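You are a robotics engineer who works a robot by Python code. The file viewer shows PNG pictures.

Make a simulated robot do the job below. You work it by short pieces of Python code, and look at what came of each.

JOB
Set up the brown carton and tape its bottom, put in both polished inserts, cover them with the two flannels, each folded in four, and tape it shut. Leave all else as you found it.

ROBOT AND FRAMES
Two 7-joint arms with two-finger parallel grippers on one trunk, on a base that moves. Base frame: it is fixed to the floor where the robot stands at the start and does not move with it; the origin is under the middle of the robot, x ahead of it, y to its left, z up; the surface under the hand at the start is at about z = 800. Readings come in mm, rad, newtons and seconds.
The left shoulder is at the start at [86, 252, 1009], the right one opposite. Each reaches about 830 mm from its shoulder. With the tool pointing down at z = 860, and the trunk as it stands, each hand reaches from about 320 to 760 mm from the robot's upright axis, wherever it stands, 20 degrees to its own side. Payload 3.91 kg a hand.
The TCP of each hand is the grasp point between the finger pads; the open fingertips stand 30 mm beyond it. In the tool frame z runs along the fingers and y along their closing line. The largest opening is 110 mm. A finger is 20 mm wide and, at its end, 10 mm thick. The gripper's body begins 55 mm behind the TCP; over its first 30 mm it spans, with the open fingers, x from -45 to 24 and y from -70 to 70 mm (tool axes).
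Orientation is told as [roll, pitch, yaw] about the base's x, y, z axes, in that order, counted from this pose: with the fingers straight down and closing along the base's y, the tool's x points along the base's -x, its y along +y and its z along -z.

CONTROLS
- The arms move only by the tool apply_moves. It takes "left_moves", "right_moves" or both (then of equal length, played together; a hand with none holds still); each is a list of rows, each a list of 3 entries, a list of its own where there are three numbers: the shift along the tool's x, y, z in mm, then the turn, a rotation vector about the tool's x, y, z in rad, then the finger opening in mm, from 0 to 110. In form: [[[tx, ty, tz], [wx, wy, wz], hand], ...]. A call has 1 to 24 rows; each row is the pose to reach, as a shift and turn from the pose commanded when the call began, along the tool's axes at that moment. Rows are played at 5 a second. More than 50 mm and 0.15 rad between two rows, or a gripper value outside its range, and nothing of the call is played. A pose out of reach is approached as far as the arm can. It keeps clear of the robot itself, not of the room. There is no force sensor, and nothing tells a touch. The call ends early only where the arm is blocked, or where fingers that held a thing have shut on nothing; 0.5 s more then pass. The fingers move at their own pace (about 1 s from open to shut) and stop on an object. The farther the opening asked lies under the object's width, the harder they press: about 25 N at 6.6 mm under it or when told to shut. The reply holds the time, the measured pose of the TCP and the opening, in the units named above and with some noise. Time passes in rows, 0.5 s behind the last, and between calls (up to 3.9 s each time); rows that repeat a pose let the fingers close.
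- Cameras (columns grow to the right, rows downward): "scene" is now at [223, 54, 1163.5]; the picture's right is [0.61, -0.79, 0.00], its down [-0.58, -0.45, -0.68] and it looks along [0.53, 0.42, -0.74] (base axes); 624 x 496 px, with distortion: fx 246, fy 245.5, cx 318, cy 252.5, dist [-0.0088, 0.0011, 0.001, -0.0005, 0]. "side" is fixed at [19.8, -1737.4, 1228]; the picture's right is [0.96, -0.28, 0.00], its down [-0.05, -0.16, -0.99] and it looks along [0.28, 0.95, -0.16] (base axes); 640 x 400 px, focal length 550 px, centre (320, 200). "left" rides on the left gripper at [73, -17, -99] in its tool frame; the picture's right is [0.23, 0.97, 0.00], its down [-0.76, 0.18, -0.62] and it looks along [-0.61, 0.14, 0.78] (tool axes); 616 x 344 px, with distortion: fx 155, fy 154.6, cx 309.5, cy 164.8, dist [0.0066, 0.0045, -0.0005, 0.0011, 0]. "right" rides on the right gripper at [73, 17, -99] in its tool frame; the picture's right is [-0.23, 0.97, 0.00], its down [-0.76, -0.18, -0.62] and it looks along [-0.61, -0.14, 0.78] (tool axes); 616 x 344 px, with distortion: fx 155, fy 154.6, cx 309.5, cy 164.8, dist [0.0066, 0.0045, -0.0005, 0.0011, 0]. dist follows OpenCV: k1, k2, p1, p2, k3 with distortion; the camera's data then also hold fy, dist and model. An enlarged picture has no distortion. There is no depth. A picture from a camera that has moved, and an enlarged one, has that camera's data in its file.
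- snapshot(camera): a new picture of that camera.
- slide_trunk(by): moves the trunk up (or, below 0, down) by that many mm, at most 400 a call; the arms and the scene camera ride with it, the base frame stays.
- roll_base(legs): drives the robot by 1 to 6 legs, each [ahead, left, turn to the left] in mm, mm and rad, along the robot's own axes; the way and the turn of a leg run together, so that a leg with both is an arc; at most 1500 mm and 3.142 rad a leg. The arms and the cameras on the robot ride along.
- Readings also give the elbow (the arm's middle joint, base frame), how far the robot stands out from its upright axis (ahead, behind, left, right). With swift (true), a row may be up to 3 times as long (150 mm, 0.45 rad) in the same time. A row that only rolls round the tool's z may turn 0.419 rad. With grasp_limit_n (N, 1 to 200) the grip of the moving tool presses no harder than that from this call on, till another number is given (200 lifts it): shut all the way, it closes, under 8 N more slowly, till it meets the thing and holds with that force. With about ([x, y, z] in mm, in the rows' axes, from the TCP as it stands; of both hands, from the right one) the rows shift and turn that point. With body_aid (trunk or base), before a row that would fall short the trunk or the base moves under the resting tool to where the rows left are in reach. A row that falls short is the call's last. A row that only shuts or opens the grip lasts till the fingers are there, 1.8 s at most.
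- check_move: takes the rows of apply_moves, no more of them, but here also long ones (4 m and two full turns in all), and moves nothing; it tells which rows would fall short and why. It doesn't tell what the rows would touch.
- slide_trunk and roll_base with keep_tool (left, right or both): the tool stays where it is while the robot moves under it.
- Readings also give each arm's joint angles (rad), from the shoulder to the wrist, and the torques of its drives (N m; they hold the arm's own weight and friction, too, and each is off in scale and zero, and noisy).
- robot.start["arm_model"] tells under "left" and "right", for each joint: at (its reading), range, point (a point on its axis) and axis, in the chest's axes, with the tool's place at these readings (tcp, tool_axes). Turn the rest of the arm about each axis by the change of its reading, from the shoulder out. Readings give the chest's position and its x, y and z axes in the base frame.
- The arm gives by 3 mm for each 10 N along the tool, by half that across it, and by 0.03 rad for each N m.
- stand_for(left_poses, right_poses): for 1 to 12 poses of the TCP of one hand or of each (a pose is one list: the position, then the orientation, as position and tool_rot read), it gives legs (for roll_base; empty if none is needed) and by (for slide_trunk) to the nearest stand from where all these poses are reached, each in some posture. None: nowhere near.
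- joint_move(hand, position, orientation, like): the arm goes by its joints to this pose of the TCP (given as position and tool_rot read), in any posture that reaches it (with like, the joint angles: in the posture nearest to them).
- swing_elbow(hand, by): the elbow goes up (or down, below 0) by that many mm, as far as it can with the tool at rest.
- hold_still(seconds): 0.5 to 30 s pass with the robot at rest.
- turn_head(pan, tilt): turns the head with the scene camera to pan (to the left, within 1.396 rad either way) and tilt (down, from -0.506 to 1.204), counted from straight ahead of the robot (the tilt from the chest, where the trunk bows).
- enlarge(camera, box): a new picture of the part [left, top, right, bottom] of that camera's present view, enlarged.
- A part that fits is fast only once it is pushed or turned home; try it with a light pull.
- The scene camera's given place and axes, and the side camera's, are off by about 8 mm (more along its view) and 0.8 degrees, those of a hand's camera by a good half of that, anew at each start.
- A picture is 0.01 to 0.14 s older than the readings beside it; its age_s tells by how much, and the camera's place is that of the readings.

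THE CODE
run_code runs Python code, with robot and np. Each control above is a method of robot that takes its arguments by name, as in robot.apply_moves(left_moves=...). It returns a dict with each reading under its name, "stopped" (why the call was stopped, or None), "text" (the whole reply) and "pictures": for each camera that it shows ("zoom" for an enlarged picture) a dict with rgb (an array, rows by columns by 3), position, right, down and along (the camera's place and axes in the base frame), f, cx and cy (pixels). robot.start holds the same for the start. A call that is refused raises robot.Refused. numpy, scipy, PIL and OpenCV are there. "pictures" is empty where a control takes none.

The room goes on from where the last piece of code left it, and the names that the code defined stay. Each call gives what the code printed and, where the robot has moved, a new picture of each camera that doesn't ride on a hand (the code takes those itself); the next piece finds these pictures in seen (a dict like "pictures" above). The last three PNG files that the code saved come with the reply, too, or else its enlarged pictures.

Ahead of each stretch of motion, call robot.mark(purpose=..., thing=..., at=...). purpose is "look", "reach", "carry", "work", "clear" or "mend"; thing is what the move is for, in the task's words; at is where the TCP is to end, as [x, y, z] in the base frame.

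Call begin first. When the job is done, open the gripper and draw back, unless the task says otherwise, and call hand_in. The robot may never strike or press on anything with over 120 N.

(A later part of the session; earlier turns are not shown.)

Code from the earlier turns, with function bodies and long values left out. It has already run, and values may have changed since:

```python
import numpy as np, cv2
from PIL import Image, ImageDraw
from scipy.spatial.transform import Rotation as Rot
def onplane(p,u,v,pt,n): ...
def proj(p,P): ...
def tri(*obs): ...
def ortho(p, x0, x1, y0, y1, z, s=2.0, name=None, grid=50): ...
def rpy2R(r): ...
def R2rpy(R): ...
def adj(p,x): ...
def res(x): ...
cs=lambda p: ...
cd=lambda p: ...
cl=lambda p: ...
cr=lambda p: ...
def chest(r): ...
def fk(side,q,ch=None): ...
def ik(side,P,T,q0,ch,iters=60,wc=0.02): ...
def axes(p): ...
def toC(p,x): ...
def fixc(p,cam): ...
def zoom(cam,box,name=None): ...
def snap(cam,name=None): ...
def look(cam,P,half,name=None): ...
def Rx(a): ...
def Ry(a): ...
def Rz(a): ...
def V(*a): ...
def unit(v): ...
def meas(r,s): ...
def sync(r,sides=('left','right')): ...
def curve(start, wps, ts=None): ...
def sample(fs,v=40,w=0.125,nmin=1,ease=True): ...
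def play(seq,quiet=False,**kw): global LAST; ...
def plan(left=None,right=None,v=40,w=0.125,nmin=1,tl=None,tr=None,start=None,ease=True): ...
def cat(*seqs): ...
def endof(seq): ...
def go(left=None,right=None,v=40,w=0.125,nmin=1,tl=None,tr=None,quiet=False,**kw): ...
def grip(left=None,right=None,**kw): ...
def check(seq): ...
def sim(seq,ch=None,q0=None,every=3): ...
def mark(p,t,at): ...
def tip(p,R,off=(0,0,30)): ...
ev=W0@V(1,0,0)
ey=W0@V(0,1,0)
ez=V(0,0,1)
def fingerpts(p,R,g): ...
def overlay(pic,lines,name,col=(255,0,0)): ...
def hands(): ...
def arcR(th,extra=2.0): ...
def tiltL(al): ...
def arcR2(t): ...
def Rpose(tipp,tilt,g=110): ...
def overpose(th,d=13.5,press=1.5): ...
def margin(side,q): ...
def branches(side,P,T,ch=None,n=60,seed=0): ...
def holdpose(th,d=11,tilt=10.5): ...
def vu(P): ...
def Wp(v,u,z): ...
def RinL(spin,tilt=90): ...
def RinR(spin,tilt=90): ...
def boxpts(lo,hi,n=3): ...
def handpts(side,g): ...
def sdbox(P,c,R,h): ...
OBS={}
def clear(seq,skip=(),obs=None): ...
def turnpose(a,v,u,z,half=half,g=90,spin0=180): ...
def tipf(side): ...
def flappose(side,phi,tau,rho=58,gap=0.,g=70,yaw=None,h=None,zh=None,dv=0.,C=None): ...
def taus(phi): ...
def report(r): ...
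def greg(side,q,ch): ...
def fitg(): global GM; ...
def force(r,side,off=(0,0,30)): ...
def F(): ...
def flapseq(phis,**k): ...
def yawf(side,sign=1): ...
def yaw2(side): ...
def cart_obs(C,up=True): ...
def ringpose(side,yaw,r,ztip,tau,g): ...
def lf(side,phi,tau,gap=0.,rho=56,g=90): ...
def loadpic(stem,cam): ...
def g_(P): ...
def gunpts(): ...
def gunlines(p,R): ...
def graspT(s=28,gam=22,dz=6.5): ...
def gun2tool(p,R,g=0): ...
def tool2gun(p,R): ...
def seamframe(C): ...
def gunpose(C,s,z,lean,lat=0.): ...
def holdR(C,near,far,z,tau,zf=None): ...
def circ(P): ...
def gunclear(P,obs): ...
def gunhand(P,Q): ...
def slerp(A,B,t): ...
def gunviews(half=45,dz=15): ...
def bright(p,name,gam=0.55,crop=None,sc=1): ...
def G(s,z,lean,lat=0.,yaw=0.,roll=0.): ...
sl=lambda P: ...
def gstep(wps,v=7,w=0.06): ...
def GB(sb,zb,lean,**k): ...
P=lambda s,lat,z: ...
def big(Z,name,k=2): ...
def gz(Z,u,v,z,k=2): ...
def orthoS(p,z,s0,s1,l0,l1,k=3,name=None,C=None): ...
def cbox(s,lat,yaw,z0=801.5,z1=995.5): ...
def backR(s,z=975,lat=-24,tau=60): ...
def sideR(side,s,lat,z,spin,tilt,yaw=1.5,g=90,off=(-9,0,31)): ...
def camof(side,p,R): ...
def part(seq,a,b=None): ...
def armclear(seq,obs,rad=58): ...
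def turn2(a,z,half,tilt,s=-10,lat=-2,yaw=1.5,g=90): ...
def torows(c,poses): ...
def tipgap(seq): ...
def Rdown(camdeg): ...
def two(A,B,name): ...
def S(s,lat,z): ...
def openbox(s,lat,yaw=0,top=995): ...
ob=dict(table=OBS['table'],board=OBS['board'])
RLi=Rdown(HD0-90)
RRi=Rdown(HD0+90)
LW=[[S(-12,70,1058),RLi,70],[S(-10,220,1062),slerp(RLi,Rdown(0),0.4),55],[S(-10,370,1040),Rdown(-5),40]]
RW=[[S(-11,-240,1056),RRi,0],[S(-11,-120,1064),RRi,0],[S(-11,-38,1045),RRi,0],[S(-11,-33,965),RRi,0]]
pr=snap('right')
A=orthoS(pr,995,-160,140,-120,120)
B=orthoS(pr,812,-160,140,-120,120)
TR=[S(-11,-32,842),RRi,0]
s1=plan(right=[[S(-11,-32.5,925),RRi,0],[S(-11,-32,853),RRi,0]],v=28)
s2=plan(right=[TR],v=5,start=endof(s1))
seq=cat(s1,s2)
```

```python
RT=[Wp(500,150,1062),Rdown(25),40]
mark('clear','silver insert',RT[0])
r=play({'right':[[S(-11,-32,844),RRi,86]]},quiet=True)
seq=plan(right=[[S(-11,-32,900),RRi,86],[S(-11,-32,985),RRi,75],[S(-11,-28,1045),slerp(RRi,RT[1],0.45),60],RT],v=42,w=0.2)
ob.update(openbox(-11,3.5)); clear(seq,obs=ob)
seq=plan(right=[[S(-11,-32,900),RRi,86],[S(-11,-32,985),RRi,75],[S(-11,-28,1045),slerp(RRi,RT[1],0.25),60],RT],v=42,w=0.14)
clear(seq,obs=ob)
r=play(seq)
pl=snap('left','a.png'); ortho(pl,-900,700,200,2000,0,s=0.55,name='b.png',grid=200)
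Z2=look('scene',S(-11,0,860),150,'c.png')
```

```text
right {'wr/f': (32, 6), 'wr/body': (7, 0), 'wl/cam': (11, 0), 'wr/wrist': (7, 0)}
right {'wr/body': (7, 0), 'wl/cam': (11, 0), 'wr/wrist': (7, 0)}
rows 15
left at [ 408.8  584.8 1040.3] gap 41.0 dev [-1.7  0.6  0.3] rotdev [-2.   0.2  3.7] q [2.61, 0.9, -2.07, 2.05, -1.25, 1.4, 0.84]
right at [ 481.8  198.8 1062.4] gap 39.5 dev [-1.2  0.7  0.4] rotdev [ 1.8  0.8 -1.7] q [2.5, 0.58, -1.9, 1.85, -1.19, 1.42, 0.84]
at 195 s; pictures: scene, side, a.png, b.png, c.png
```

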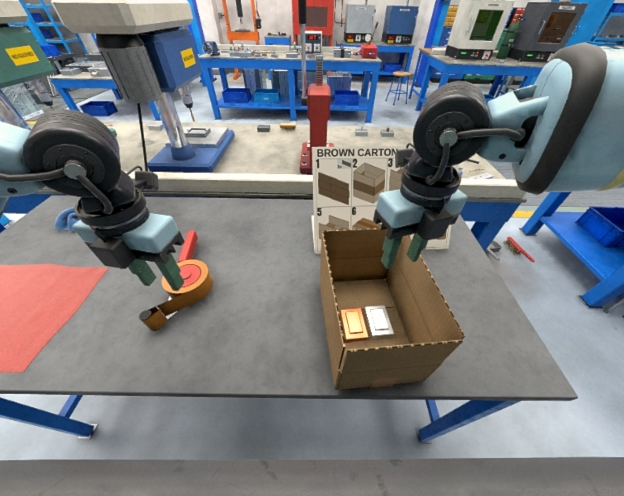

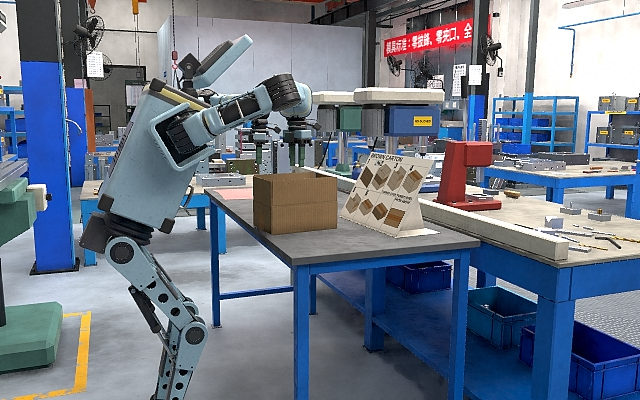

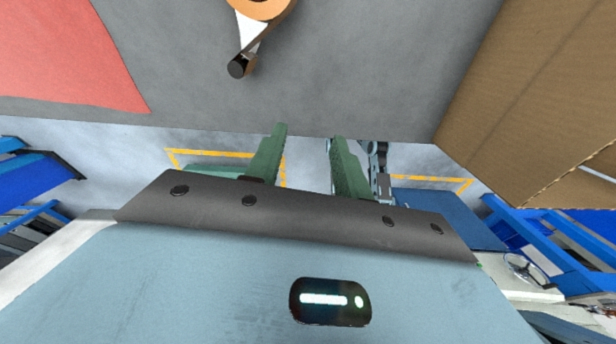

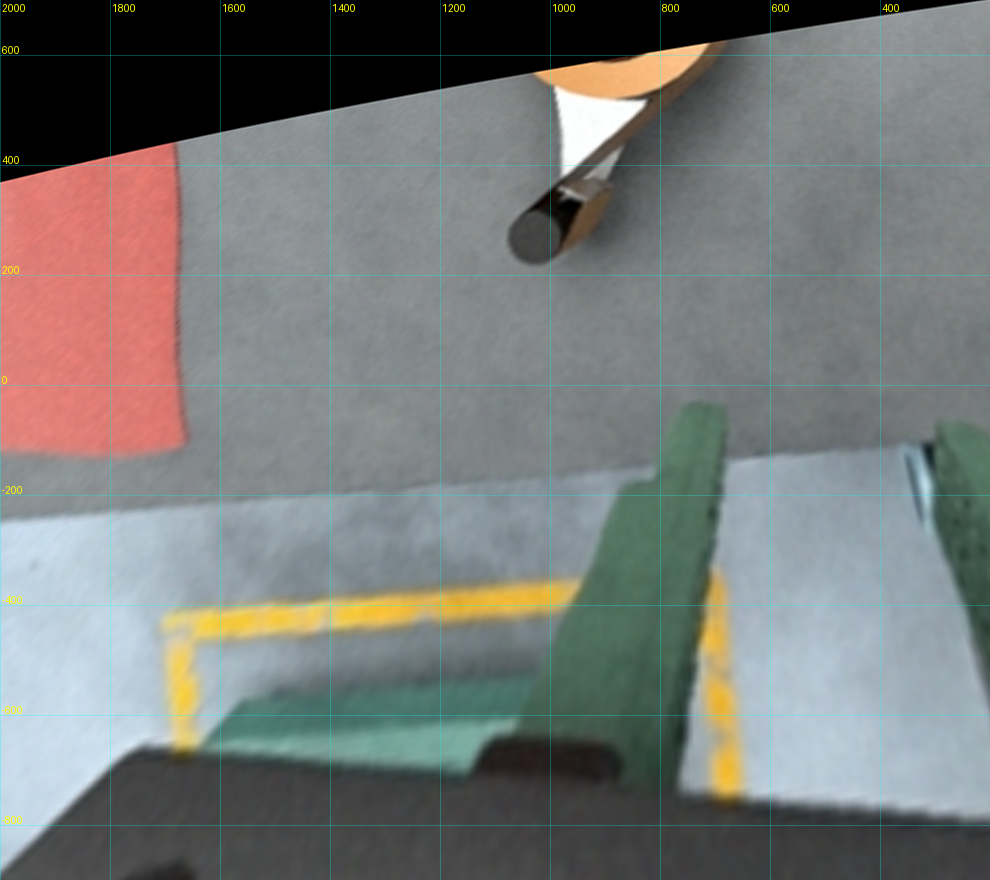

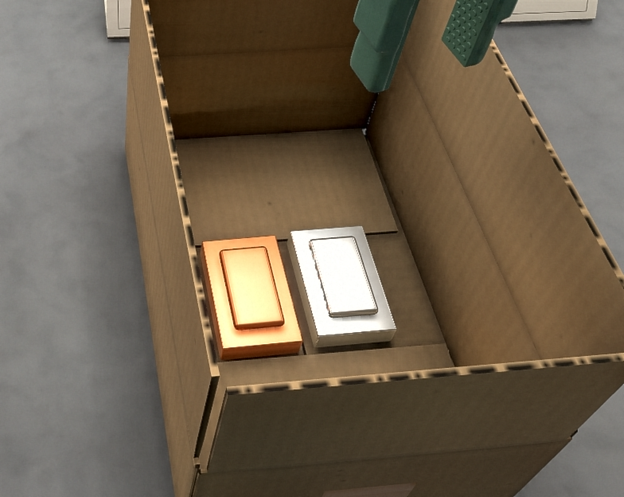

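```python
mark('reach','flannels',Wp(530,1350,1040))
r=robot.roll_base(legs=[[72,800,0]]); LAST=r; sync(r); report(r); print(r['robot x, y, heading'],vu(V(*r['robot x, y, heading'][:2],0)))
def orthoT(p,z,v0,v1,u0,u1,k=2,name=None,g=50):
    ss=np.arange(v1,v0,-1/k); ls=np.arange(u1,u0,-1/k); A,B=np.meshgrid(ss,ls,indexing='ij')
    X=A.reshape(-1,1)*ev+B.reshape(-1,1)*ey+ez*z+Wp(0,0,0)
    uv=proj(p,X).astype(np.float32); uv[((X-p['position'])@np.array(p['along']))<=0]=-10; uv=uv.reshape(A.shape+(2,))
    I=Image.fromarray(cv2.remap(np.array(p['rgb']).astype(np.uint8),uv[...,0],uv[...,1],cv2.INTER_CUBIC)); D=ImageDraw.Draw(I,'RGBA')
    for x in range(int(np.ceil(v0/g))*g,int(v1)+1,g):
        D.line([(0,(v1-x)*k),(I.size[0],(v1-x)*k)],fill=(0,255,255,60)); D.text((2,(v1-x)*k-11),str(x),fill=(255,255,0,255))
    for y in range(int(np.ceil(u0/g))*g,int(u1)+1,g):
        D.line([((u1-y)*k,0),((u1-y)*k,I.size[1])],fill=(0,255,255,60)); D.text(((u1-y)*k+2,2),str(y),fill=(255,255,0,255))
    if name: I.save(name)
    return I
Zs=look('scene',Wp(530,1095,803),230); orthoT(Zs,803,330,740,860,1360,2,'a.png')
Zb=look('scene',Wp(880,1070,815),110); big(Zb,'b.png')
```

```text
left at [ 402.6 1399.5 1040.3] gap 41.0 dev [0. 0. 0.] rotdev [0. 0. 0.] q [2.61, 0.91, -2.07, 2.06, -1.25, 1.4, 0.84]
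right at [ 472.6 1013.2 1062.4] gap 39.5 dev [0. 0. 0.] rotdev [0. 0. 0.] q [2.5, 0.58, -1.9, 1.85, -1.19, 1.42, 0.84]
[-2.5, 1107.7, 0.098] [ 105.6 1102.7    0. ]
at 202 s; pictures: scene, side, a.png, b.png
```

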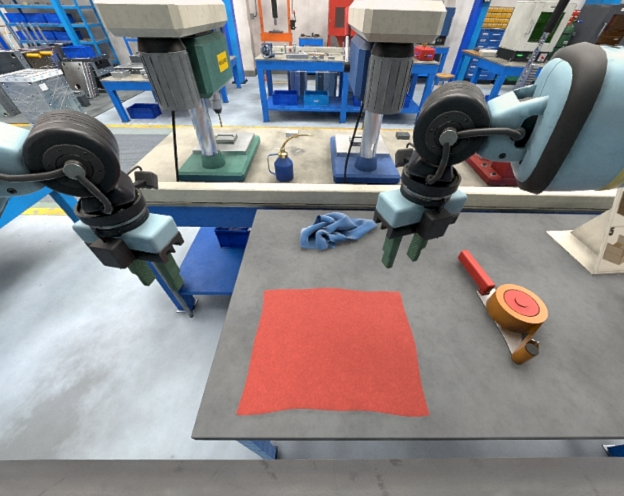

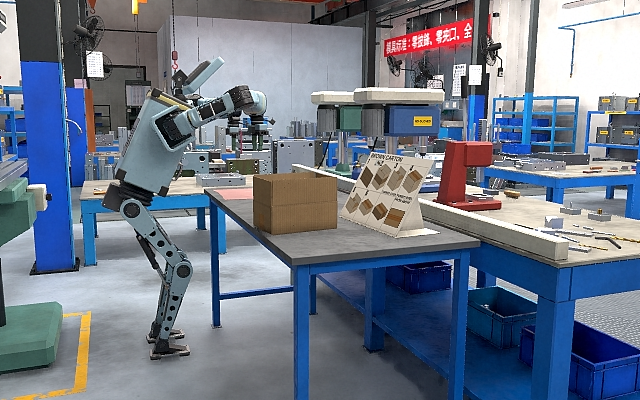

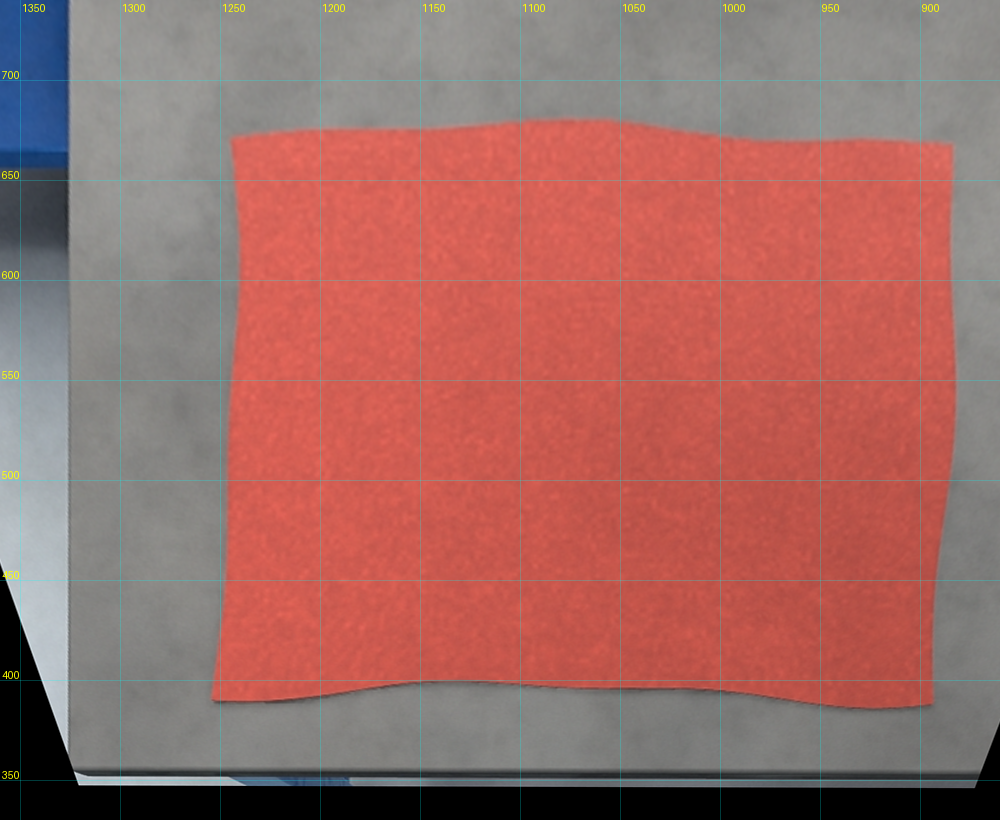

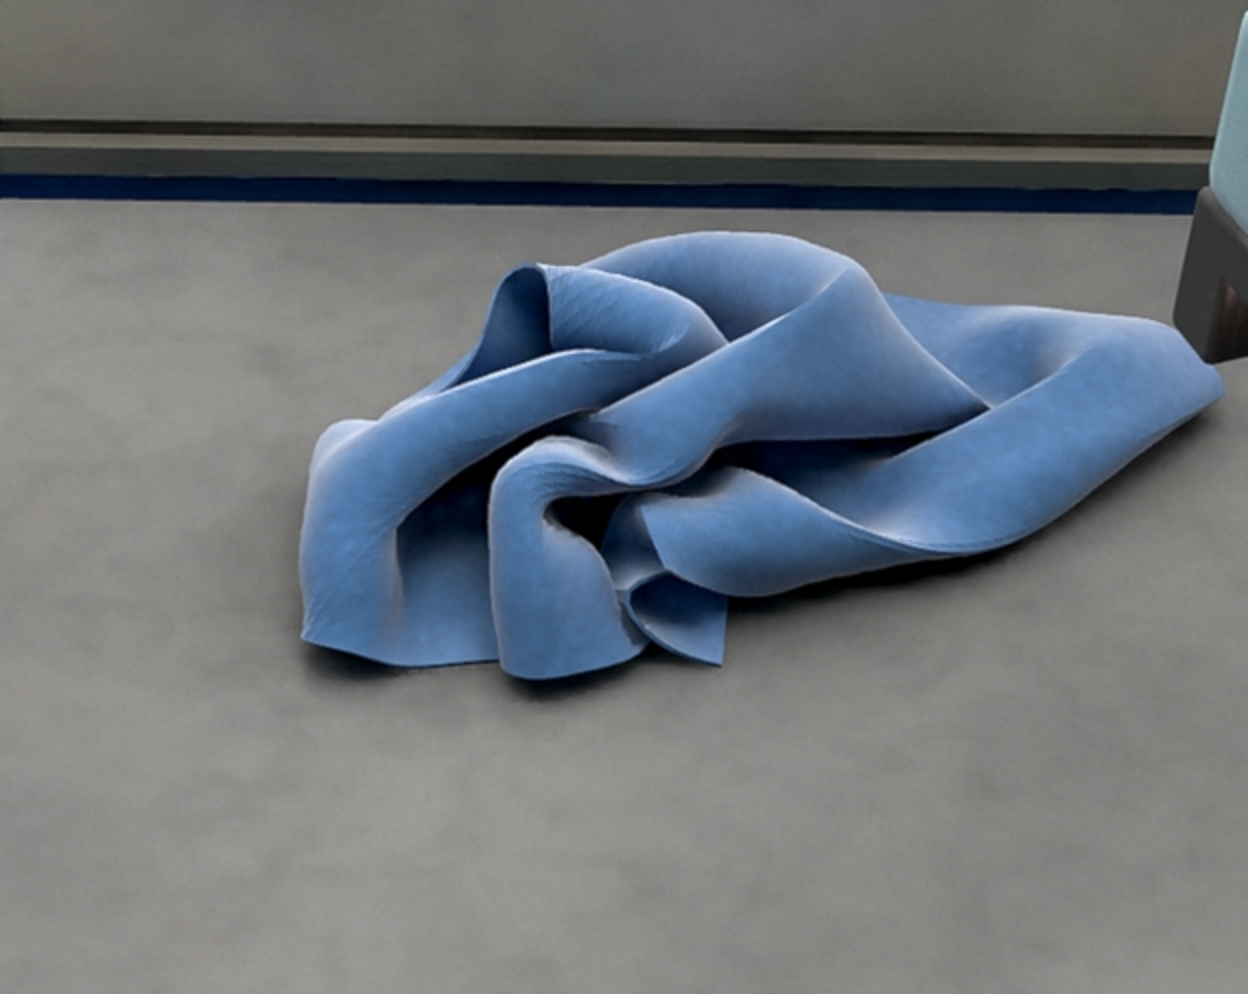

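```python
def Rt(side,pitch=0,lean=0,cam=None):
    # tool down, camera inward (or table-frame heading cam); pitch>0: fingers point forward; lean>0: fingers point left
    cam=(-90 if side=='left' else 90) if cam is None else cam
    return Rot.from_rotvec(ev*np.radians(lean)).as_matrix()@Rot.from_rotvec(-ey*np.radians(pitch)).as_matrix()@Rdown(5.6+cam)
def TP(side,v,u,z,g,pitch=0,lean=0,cam=None):
    R=Rt(side,pitch,lean,cam); return [tip(Wp(v,u,z),R,(0,0,32.5)),R,g]
hl=TP('left',418,1233,848,40); hr=TP('right',416,905,848,40)
seq=plan(left=[TP('left',440,1270,930,40,cam=-55),hl],right=[TP('right',450,925,940,40,cam=65),hr],v=36,w=0.15)
s2=plan(left=[TP('left',418,1233,802,40),TP('left',520,1230,890,0,-10),TP('left',625,1226,818,0,-35)],right=[TP('right',416,905,802,40),TP('right',520,900,890,0,-10),TP('right',622,896,818,0,-35)],start=endof(seq))
full=cat(seq,s2); check(full); sim(full,every=3); clear(full,obs={'table':OBS['table']})
```

```text
left 21 every row is in reach
right 21 every row is in reach
left 0 p [ 390. 1388. 1034.] err 0 0.00 [2.52, 0.92, -1.97, 2.11, -1.29, 1.44, 0.84] elbow [ 203. 1632. 1255.] wrist [ 390. 1388. 1224.]
left 3 p [ 335. 1334.  994.] err 0 0.00 [2.28, 0.88, -1.77, 2.33, -1.43, 1.46, 0.74] elbow [ 232. 1624. 1214.] wrist [ 335. 1334. 1184.]
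left 6 p [ 307. 1295.  945.] err 0 0.00 [2.09, 0.77, -1.74, 2.4, -1.61, 1.45, 0.53] elbow [ 267. 1599. 1172.] wrist [ 307. 1295. 1135.]
left 9 p [ 296. 1270.  888.] err 0 0.00 [1.94, 0.67, -1.8, 2.38, -1.81, 1.43, 0.22] elbow [ 288. 1574. 1130.] wrist [ 296. 1270. 1078.]
left 12 p [ 304. 1269.  845.] err 0 0.00 [1.83, 0.65, -1.83, 2.3, -1.91, 1.4, 0.12] elbow [ 286. 1570. 1097.] wrist [ 307. 1269. 1035.]
left 15 p [ 388. 1274.  918.] err 0 0.00 [1.96, 0.62, -1.67, 1.99, -1.52, 1.5, -0.2] elbow [ 298. 1561. 1138.] wrist [ 415. 1277. 1106.]
left 18 p [ 486. 1281.  884.] err 0 0.00 [1.88, 0.36, -1.68, 1.24, -1.28, 1.68, -0.69] elbow [ 338. 1484. 1112.] wrist [ 570. 1289. 1054.]
left 20 p [ 521. 1283.  845.] err 0 0.00 [1.8, 0.11, -1.71, 0.66, -1.25, 1.82, -1.0] elbow [ 352. 1403. 1081.] wrist [ 629. 1294. 1000.]
right 0 p [ 459. 1009. 1058.] err 0 0.00 [2.46, 0.62, -1.84, 1.91, -1.23, 1.46, 0.81] elbow [ 355.  719. 1273.] wrist [ 459. 1008. 1249.]
right 3 p [ 400.  986. 1023.] err 0 0.00 [2.31, 0.76, -1.72, 2.18, -1.36, 1.5, 0.62] elbow [ 348.  682. 1229.] wrist [ 400.  986. 1213.]
right 6 p [356. 963. 969.] err 0 0.00 [2.13, 0.86, -1.69, 2.38, -1.53, 1.49, 0.36] elbow [ 338.  656. 1182.] wrist [ 356.  963. 1160.]
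right 9 p [328. 944. 892.] err 0 0.00 [1.91, 0.92, -1.77, 2.45, -1.82, 1.44, 0.03] elbow [ 323.  639. 1128.] wrist [ 328.  944. 1082.]
right 12 p [335. 942. 845.] err 0 0.00 [1.76, 0.92, -1.77, 2.37, -1.95, 1.41, -0.07] elbow [ 318.  640. 1094.] wrist [ 337.  942. 1035.]
right 15 p [418. 946. 918.] err 0 0.00 [1.91, 0.84, -1.61, 2.07, -1.55, 1.55, -0.35] elbow [ 341.  659. 1130.] wrist [ 445.  949. 1106.]
right 18 p [516. 952. 884.] err 0 0.00 [1.86, 0.55, -1.65, 1.33, -1.33, 1.72, -0.78] elbow [ 386.  744. 1111.] wrist [ 599.  960. 1054.]
right 20 p [550. 954. 845.] err 0 0.00 [1.8, 0.32, -1.7, 0.83, -1.29, 1.83, -1.05] elbow [ 401.  818. 1084.] wrist [ 659.  965. 1000.]
left {'table/f': (13, 20)}
right {'table/f': (13, 20)}
hand-hand 104 9
at 202 s; pictures: scene, side
```

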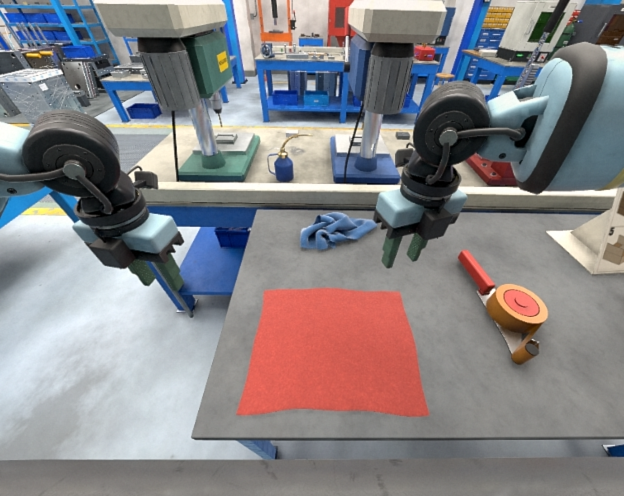

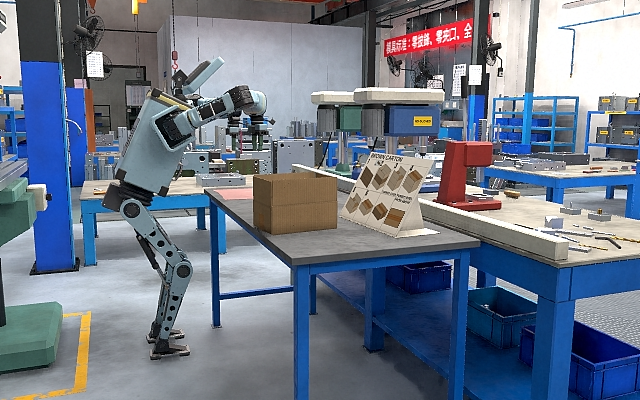

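```python
mark('reach','pink flannel: near corners',hl[0])
r=play(seq); F()
pl=snap('left'); pr=snap('right')
A=orthoT(pl,803,350,520,1130,1300,4,g=20); B=orthoT(pr,803,350,520,840,1010,4,g=20); two(A,B,'a.png')
big(pl,'b.png')
```

```text
rows 11
left at [ 295.9 1268.6  880.2] gap 41.0 dev [ 0.2  0.7 -0.3] rotdev [ 0.2 -2.   0.5] q [2.25, 0.54, -2.15, 2.37, -1.76, 1.11, 0.24]
right at [325.  940.9 881.2] gap 39.5 dev [-0.7 -0.4  0.7] rotdev [2.  0.2 0.1] q [2.21, 0.85, -2.14, 2.45, -1.82, 1.2, 0.04]
F ('left', array([-0.4,  0.1,  2.7])) ('right', array([0.3, 0.3, 0.5]))
at 205 s; pictures: scene, side, a.png, b.png
```

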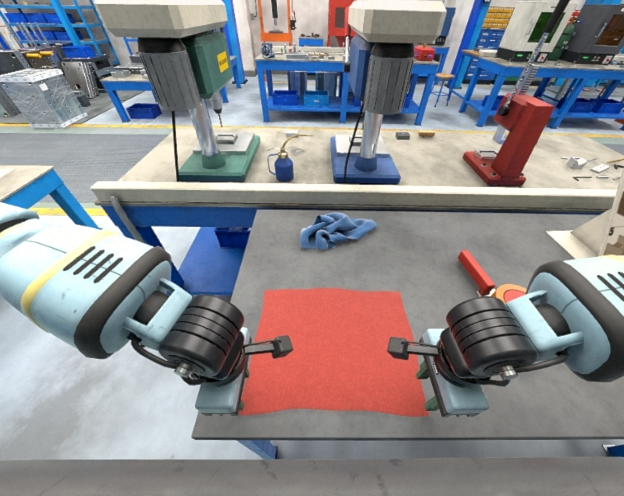

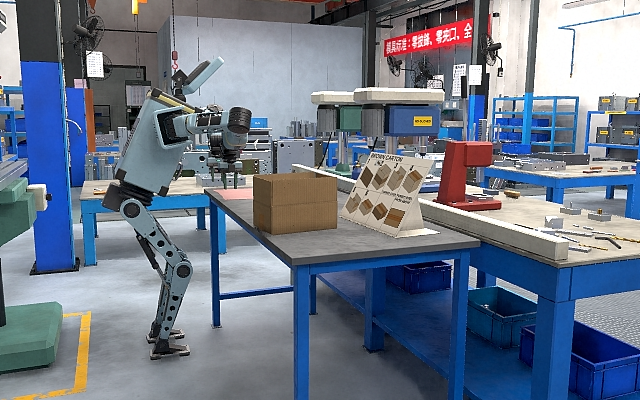

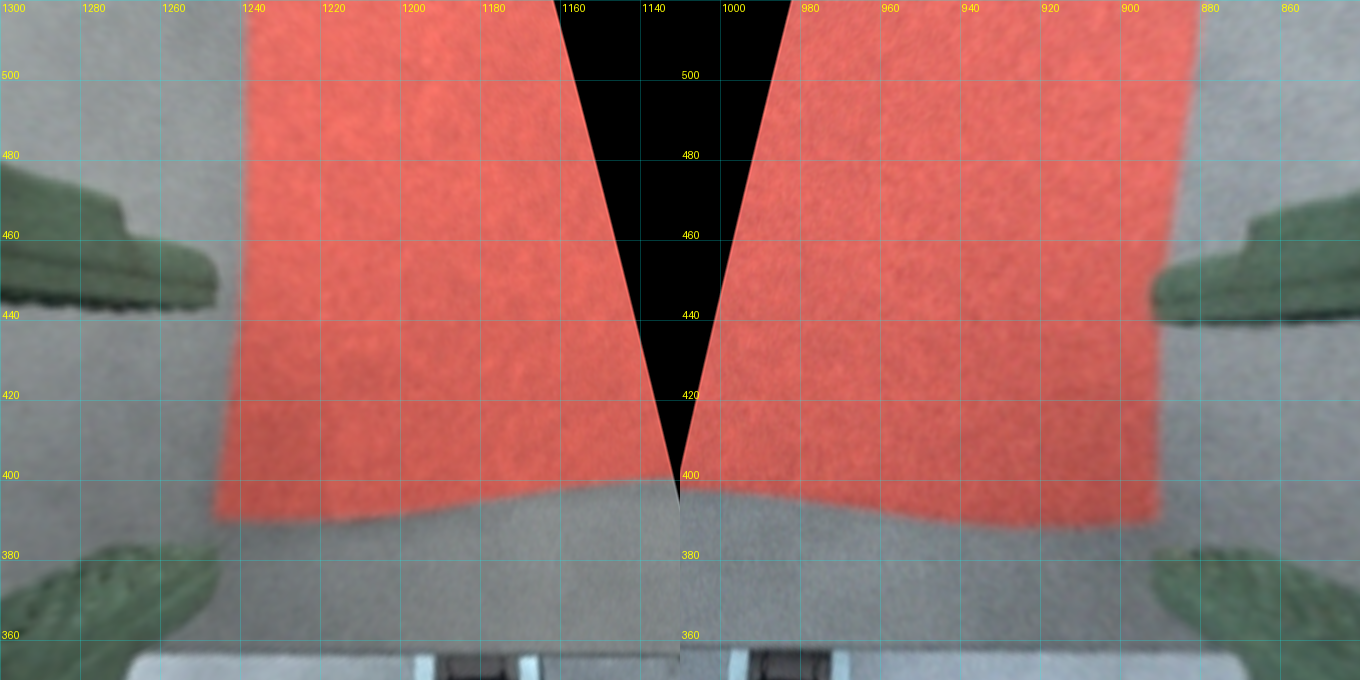

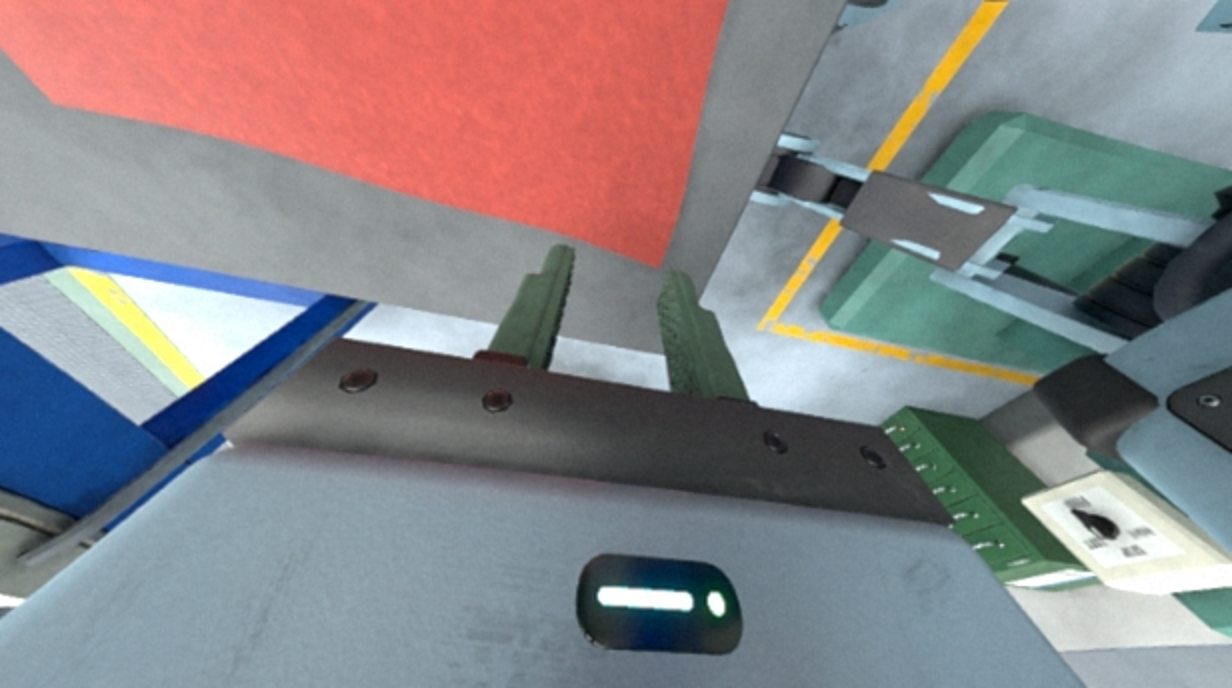

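```python
s1=plan(left=[TP('left',417,1229,812,40)],right=[TP('right',417,906,812,40)],v=18)
s2=plan(left=[TP('left',417,1229,802,40)],right=[TP('right',417,906,802,40)],v=5,start=endof(s1))
r=play(cat(s1,s2)); F()
A=look('left',Wp(417,1229,805),40); B=look('right',Wp(417,906,805),40)
def im(Z): return Image.fromarray(np.array(Z['rgb']).astype(np.uint8))
two(im(A),im(B),'a.png')
```

```text
rows 8
left at [ 294.9 1264.1  834.8] gap 40.0 dev [-0.2  0.3  0.3] rotdev [-1.8 -2.2  3.5] q [2.14, 0.49, -2.2, 2.31, -1.89, 1.08, 0.3]
right at [326.6 942.1 835. ] gap 39.5 dev [ 0.  -0.3  0.5] rotdev [ 1.8  2.2 -1.9] q [2.08, 0.81, -2.18, 2.39, -1.96, 1.16, 0.07]
F ('left', array([-0.3, -0.3,  0.3])) ('right', array([ 0.5,  0.6, -0.7]))
at 207 s; pictures: scene, side, a.png
```

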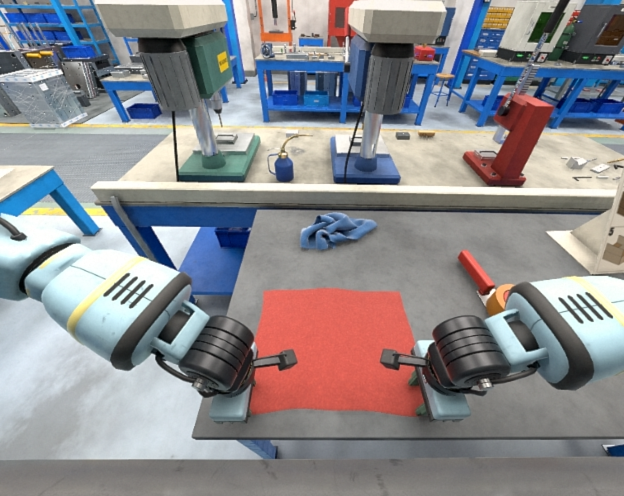

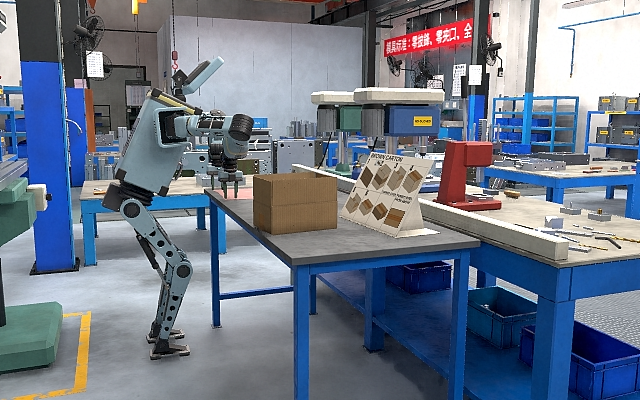

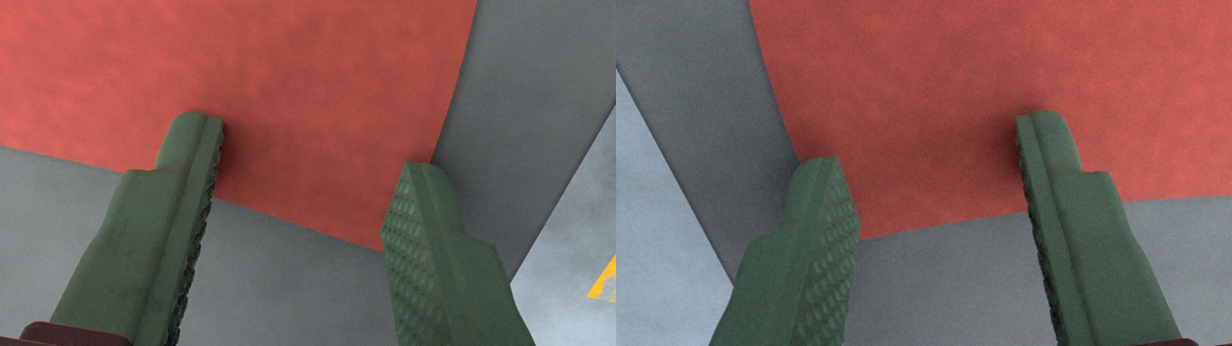

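```python
r=play({'left':[TP('left',417,1229,799,40)],'right':[TP('right',417,906,799,40)]}); F()
A=look('left',Wp(417,1229,805),40); B=look('right',Wp(417,906,805),40); two(im(A),im(B),'a.png')
```

```text
rows 1
left at [ 294.8 1264.2  834.3] gap 40.0 dev [-0.3  0.4  2.8] rotdev [-2.6 -4.3  3.5] q [2.14, 0.5, -2.21, 2.31, -1.9, 1.08, 0.3]
right at [326.1 942.1 832.6] gap 39.5 dev [-0.5 -0.3  1.1] rotdev [ 2.   0.2 -1.9] q [2.08, 0.81, -2.18, 2.38, -1.96, 1.16, 0.07]
F ('left', array([-0.3, -0.8,  8.8])) ('right', array([1.8, 0.6, 0.8]))
at 208 s; pictures: scene, side, a.png
```

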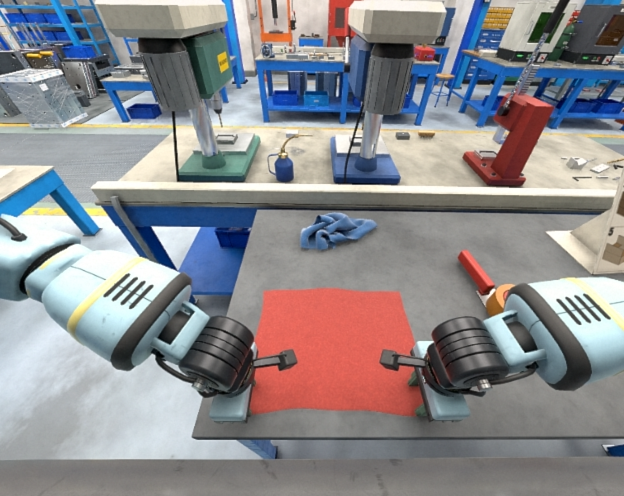

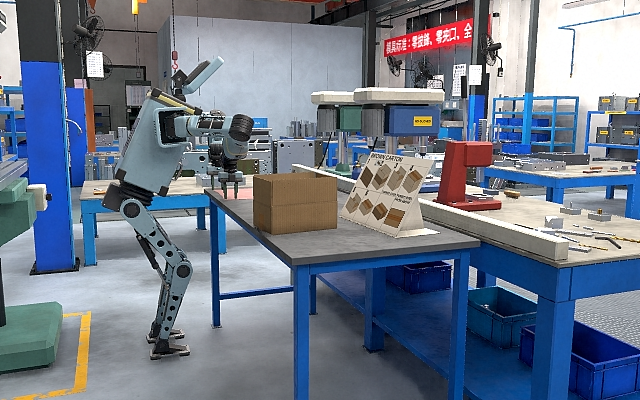

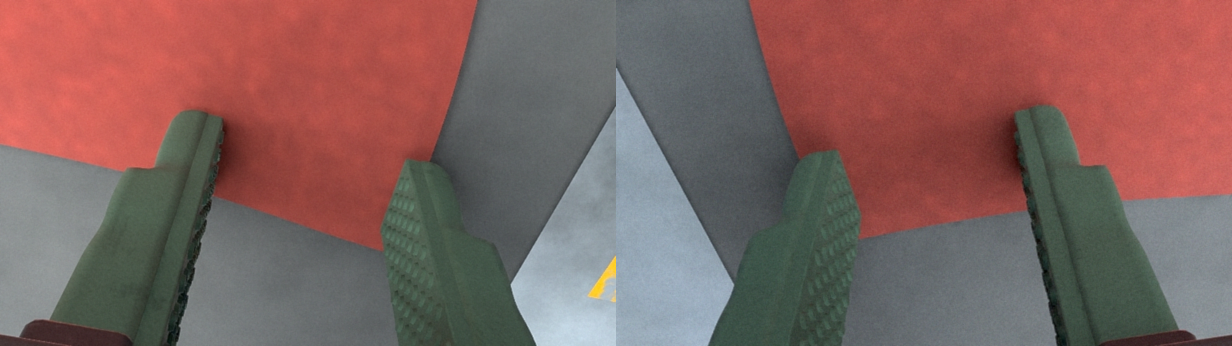

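```python
a=TP('left',417,1229,800.2,40); b=TP('right',417,906,798.4,40)
mark('work','pink flannel: pinch the near corners',a[0])
r=play({'left':[a,[a[0],a[1],0]],'right':[b,[b[0],b[1],0]]}); F()
A=look('left',Wp(417,1229,810),50); B=look('right',Wp(417,906,810),50); two(im(A),im(B),'a.png')
```

```text
rows 2
left at [ 295.4 1264.3  834.6] gap 3.2 dev [0.3 0.5 1.9] rotdev [-6.5 -5.7  1.5] q [2.14, 0.5, -2.2, 2.31, -1.9, 1.07, 0.29]
right at [325.9 943.1 832.6] gap 0.0 dev [-0.7  0.7  1.7] rotdev [2.  0.2 0.1] q [2.08, 0.81, -2.18, 2.38, -1.97, 1.16, 0.07]
F ('left', array([ 0.4, -1.6,  4.8])) ('right', array([0.8, 0.3, 2.6]))
at 213 s; pictures: scene, side, a.png
```

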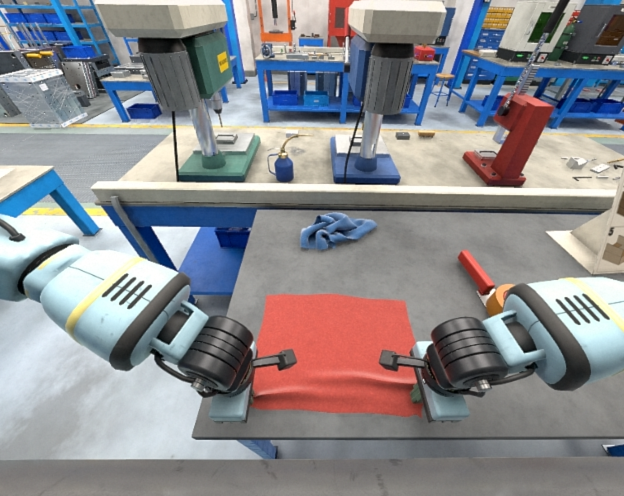

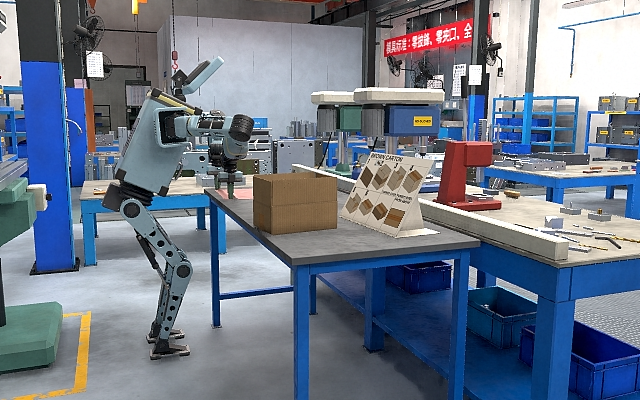

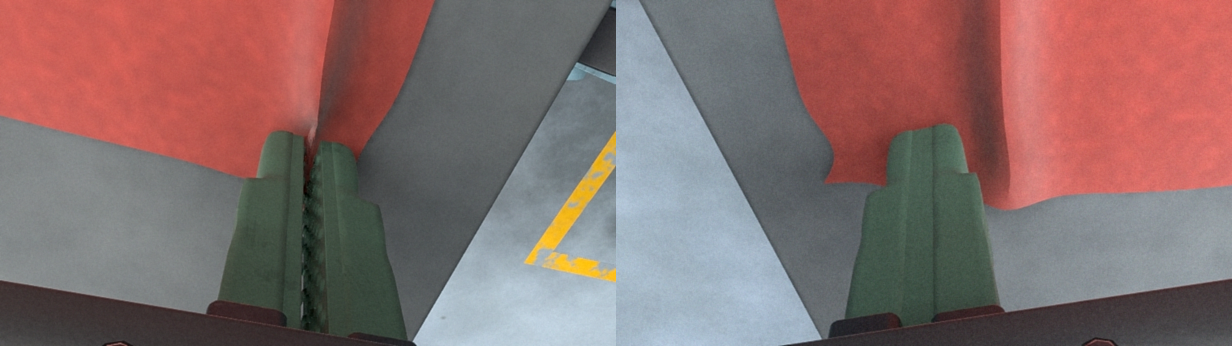

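```python
pl=snap('left'); pr=snap('right')
A=orthoT(pl,803,350,520,1130,1300,4,g=20); B=orthoT(pr,803,350,520,840,1010,4,g=20); two(A,B,'a.png')
Zs=look('scene',Wp(520,1070,803),200); orthoT(Zs,803,330,740,840,1300,2,'b.png')
big(look('right',Wp(430,906,810),45),'c.png')
```

```text
at 213 s; pictures: a.png, b.png, c.png
```

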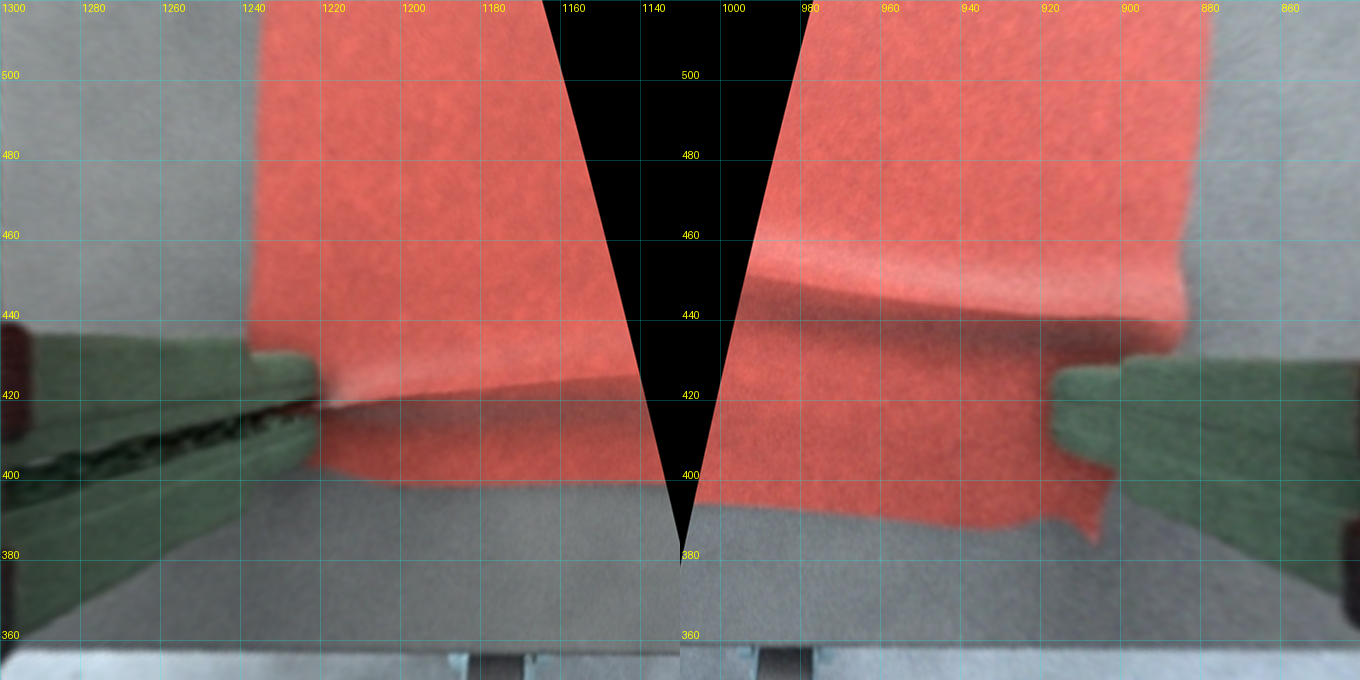

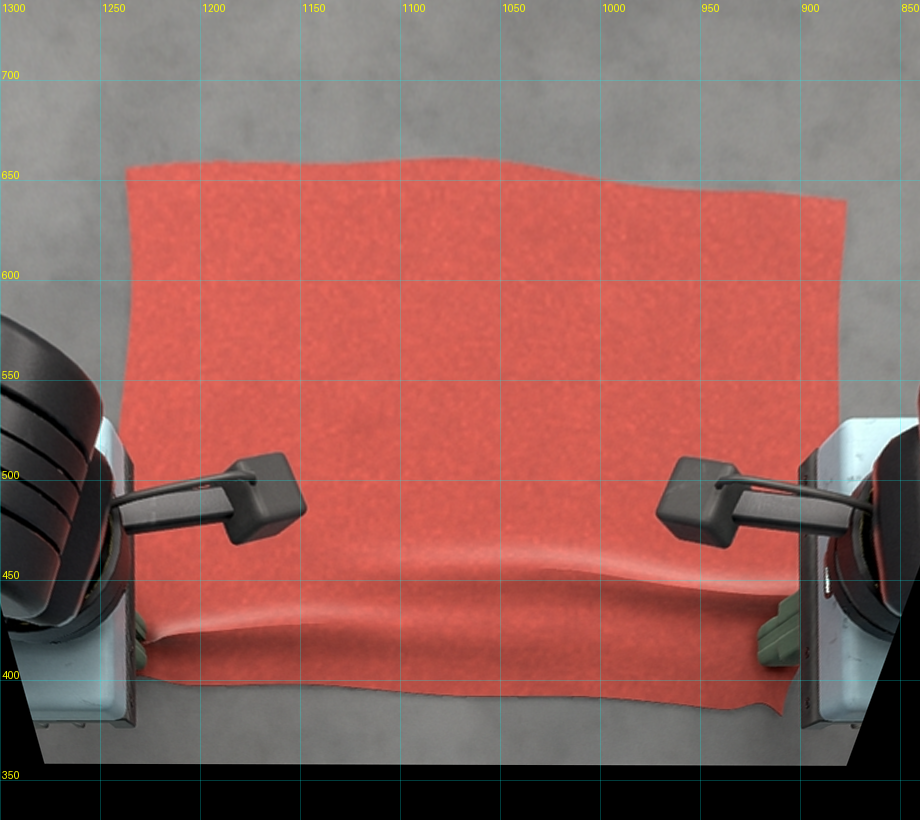

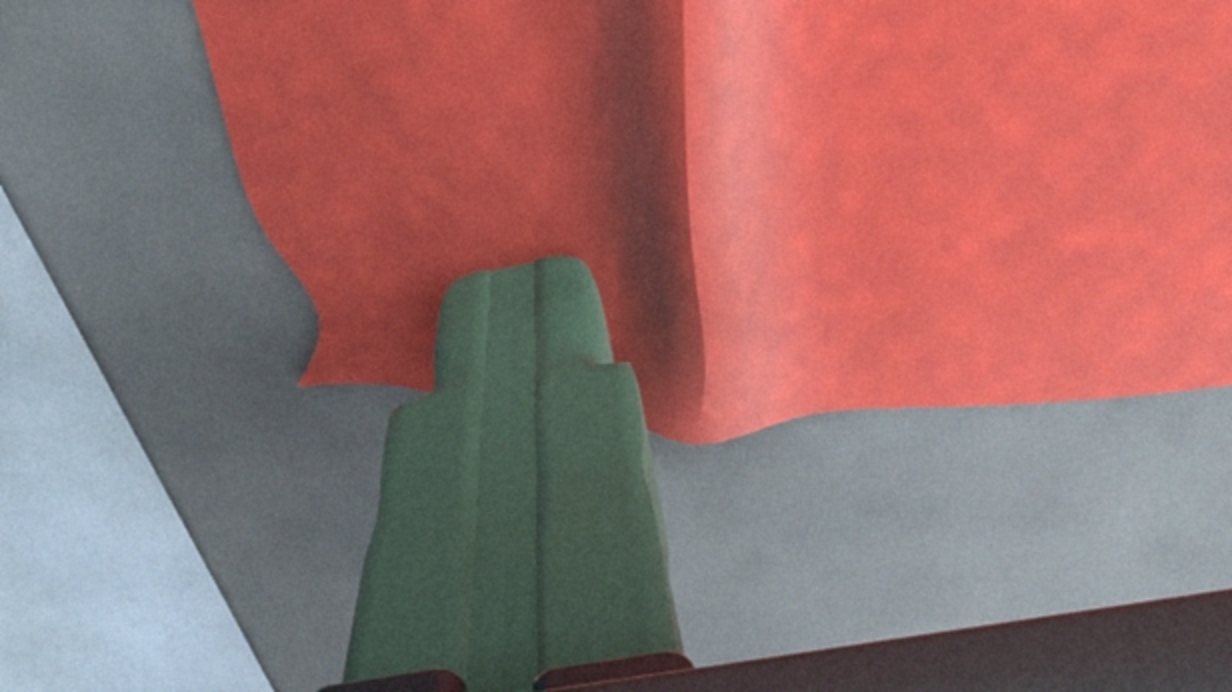

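```python
mark('mend','pink flannel: pinch the right corner again',TP('right',414,915,800,36)[0])
r=play({'right':[TP('right',417,906,809,0),TP('right',415,912,815,36),TP('right',414,915,813,36)]})
A=look('right',Wp(425,910,808),45); big(A,'a.png')
pr=snap('right'); B=orthoT(pr,803,350,520,840,1010,4,g=20,name='b.png')
```

```text
rows 3
left at [ 295.4 1264.5  834.6] gap 3.0 dev [0.3 0.7 1.9] rotdev [-4.5 -5.5  1.5] q [2.14, 0.5, -2.2, 2.32, -1.9, 1.08, 0.29]
right at [322.  951.5 846.2] gap 36.0 dev [-0.7  0.5  0.7] rotdev [2.  0.2 0.1] q [2.11, 0.78, -2.17, 2.41, -1.93, 1.17, 0.1]
at 214 s; pictures: scene, side, a.png, b.png
```

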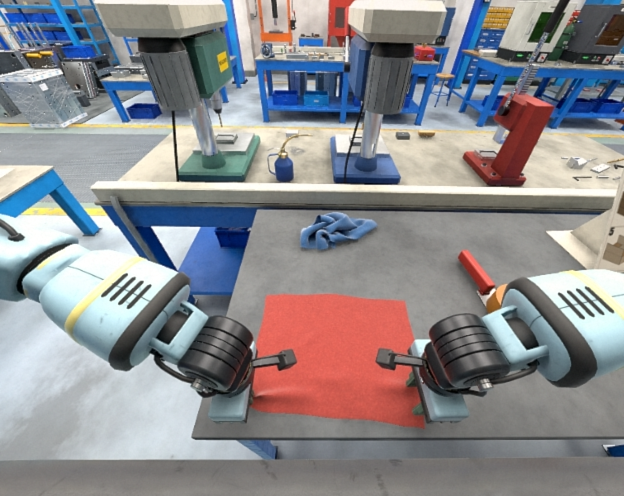

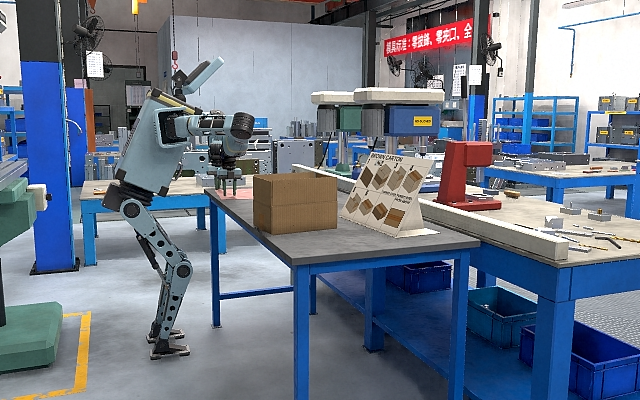

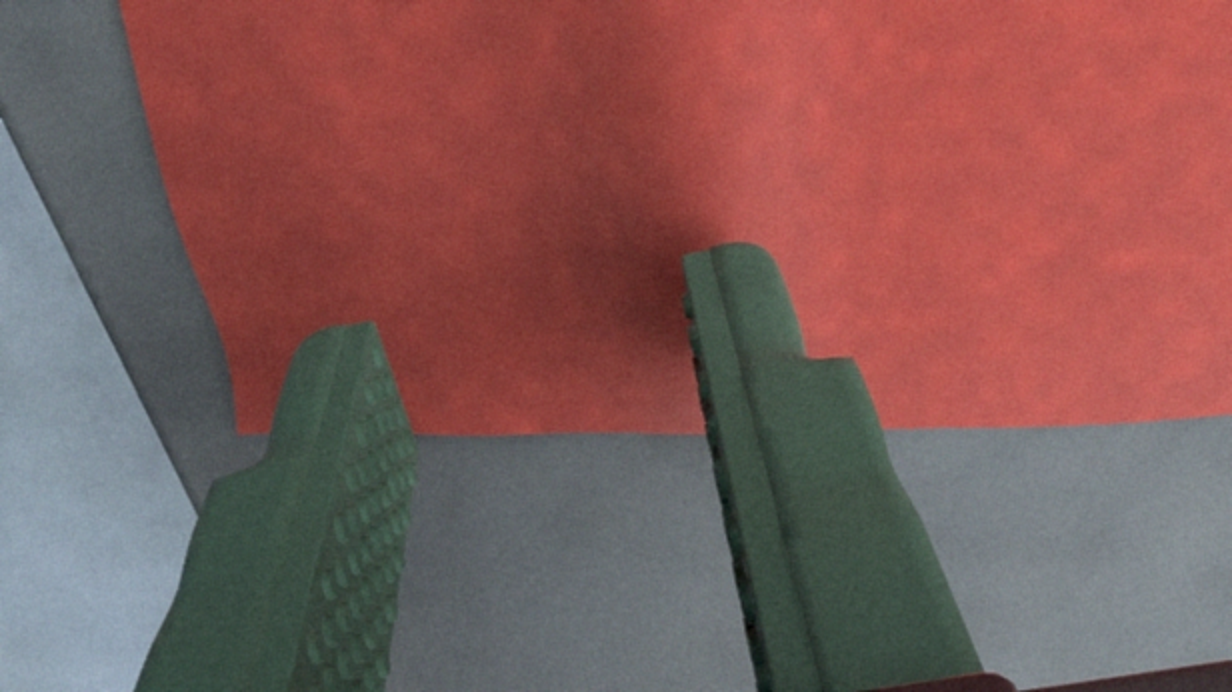

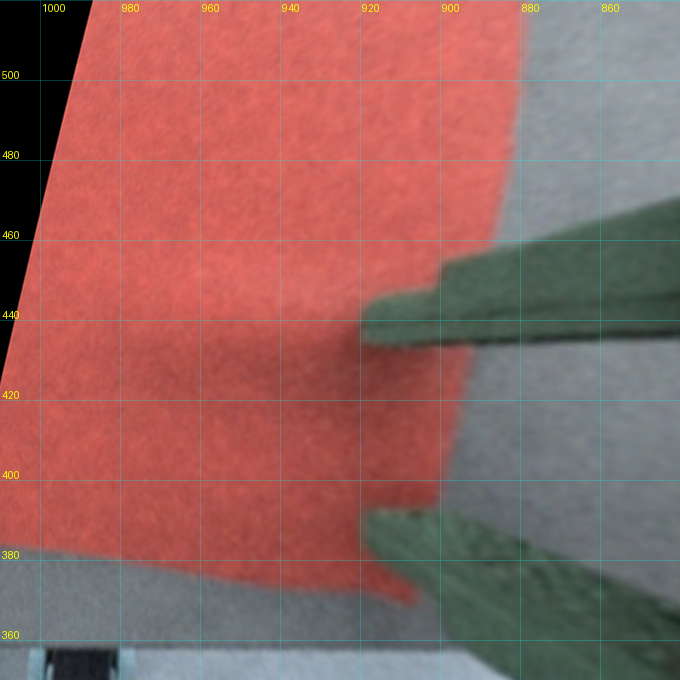

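```python
b0=TP('right',402,916,812,42,lean=-10); b=TP('right',402,916,801,42,lean=-10)
seq=cat(plan(right=[b0],v=10),plan(right=[b],v=6,start={'right':b0}))
check(seq)
r=play(seq); F()
big(look('right',Wp(405,912,808),45),'a.png')
```

```text
right 5 every row is in reach
rows 5
left at [ 295.3 1264.5  834.5] gap 3.0 dev [0.2 0.7 1.8] rotdev [-4.5 -5.5  1.5] q [2.14, 0.5, -2.2, 2.31, -1.9, 1.08, 0.29]
right at [309.8 956.8 833.7] gap 42.0 dev [-0.3  0.3  0.7] rotdev [-2.5 -0.2  0.1] q [2.07, 0.61, -2.17, 2.38, -1.92, 1.32, 0.25]
F ('left', array([ 0.6, -1.2,  4.9])) ('right', array([ 0.9,  0.1, -0.3]))
at 215 s; pictures: scene, side, a.png
```

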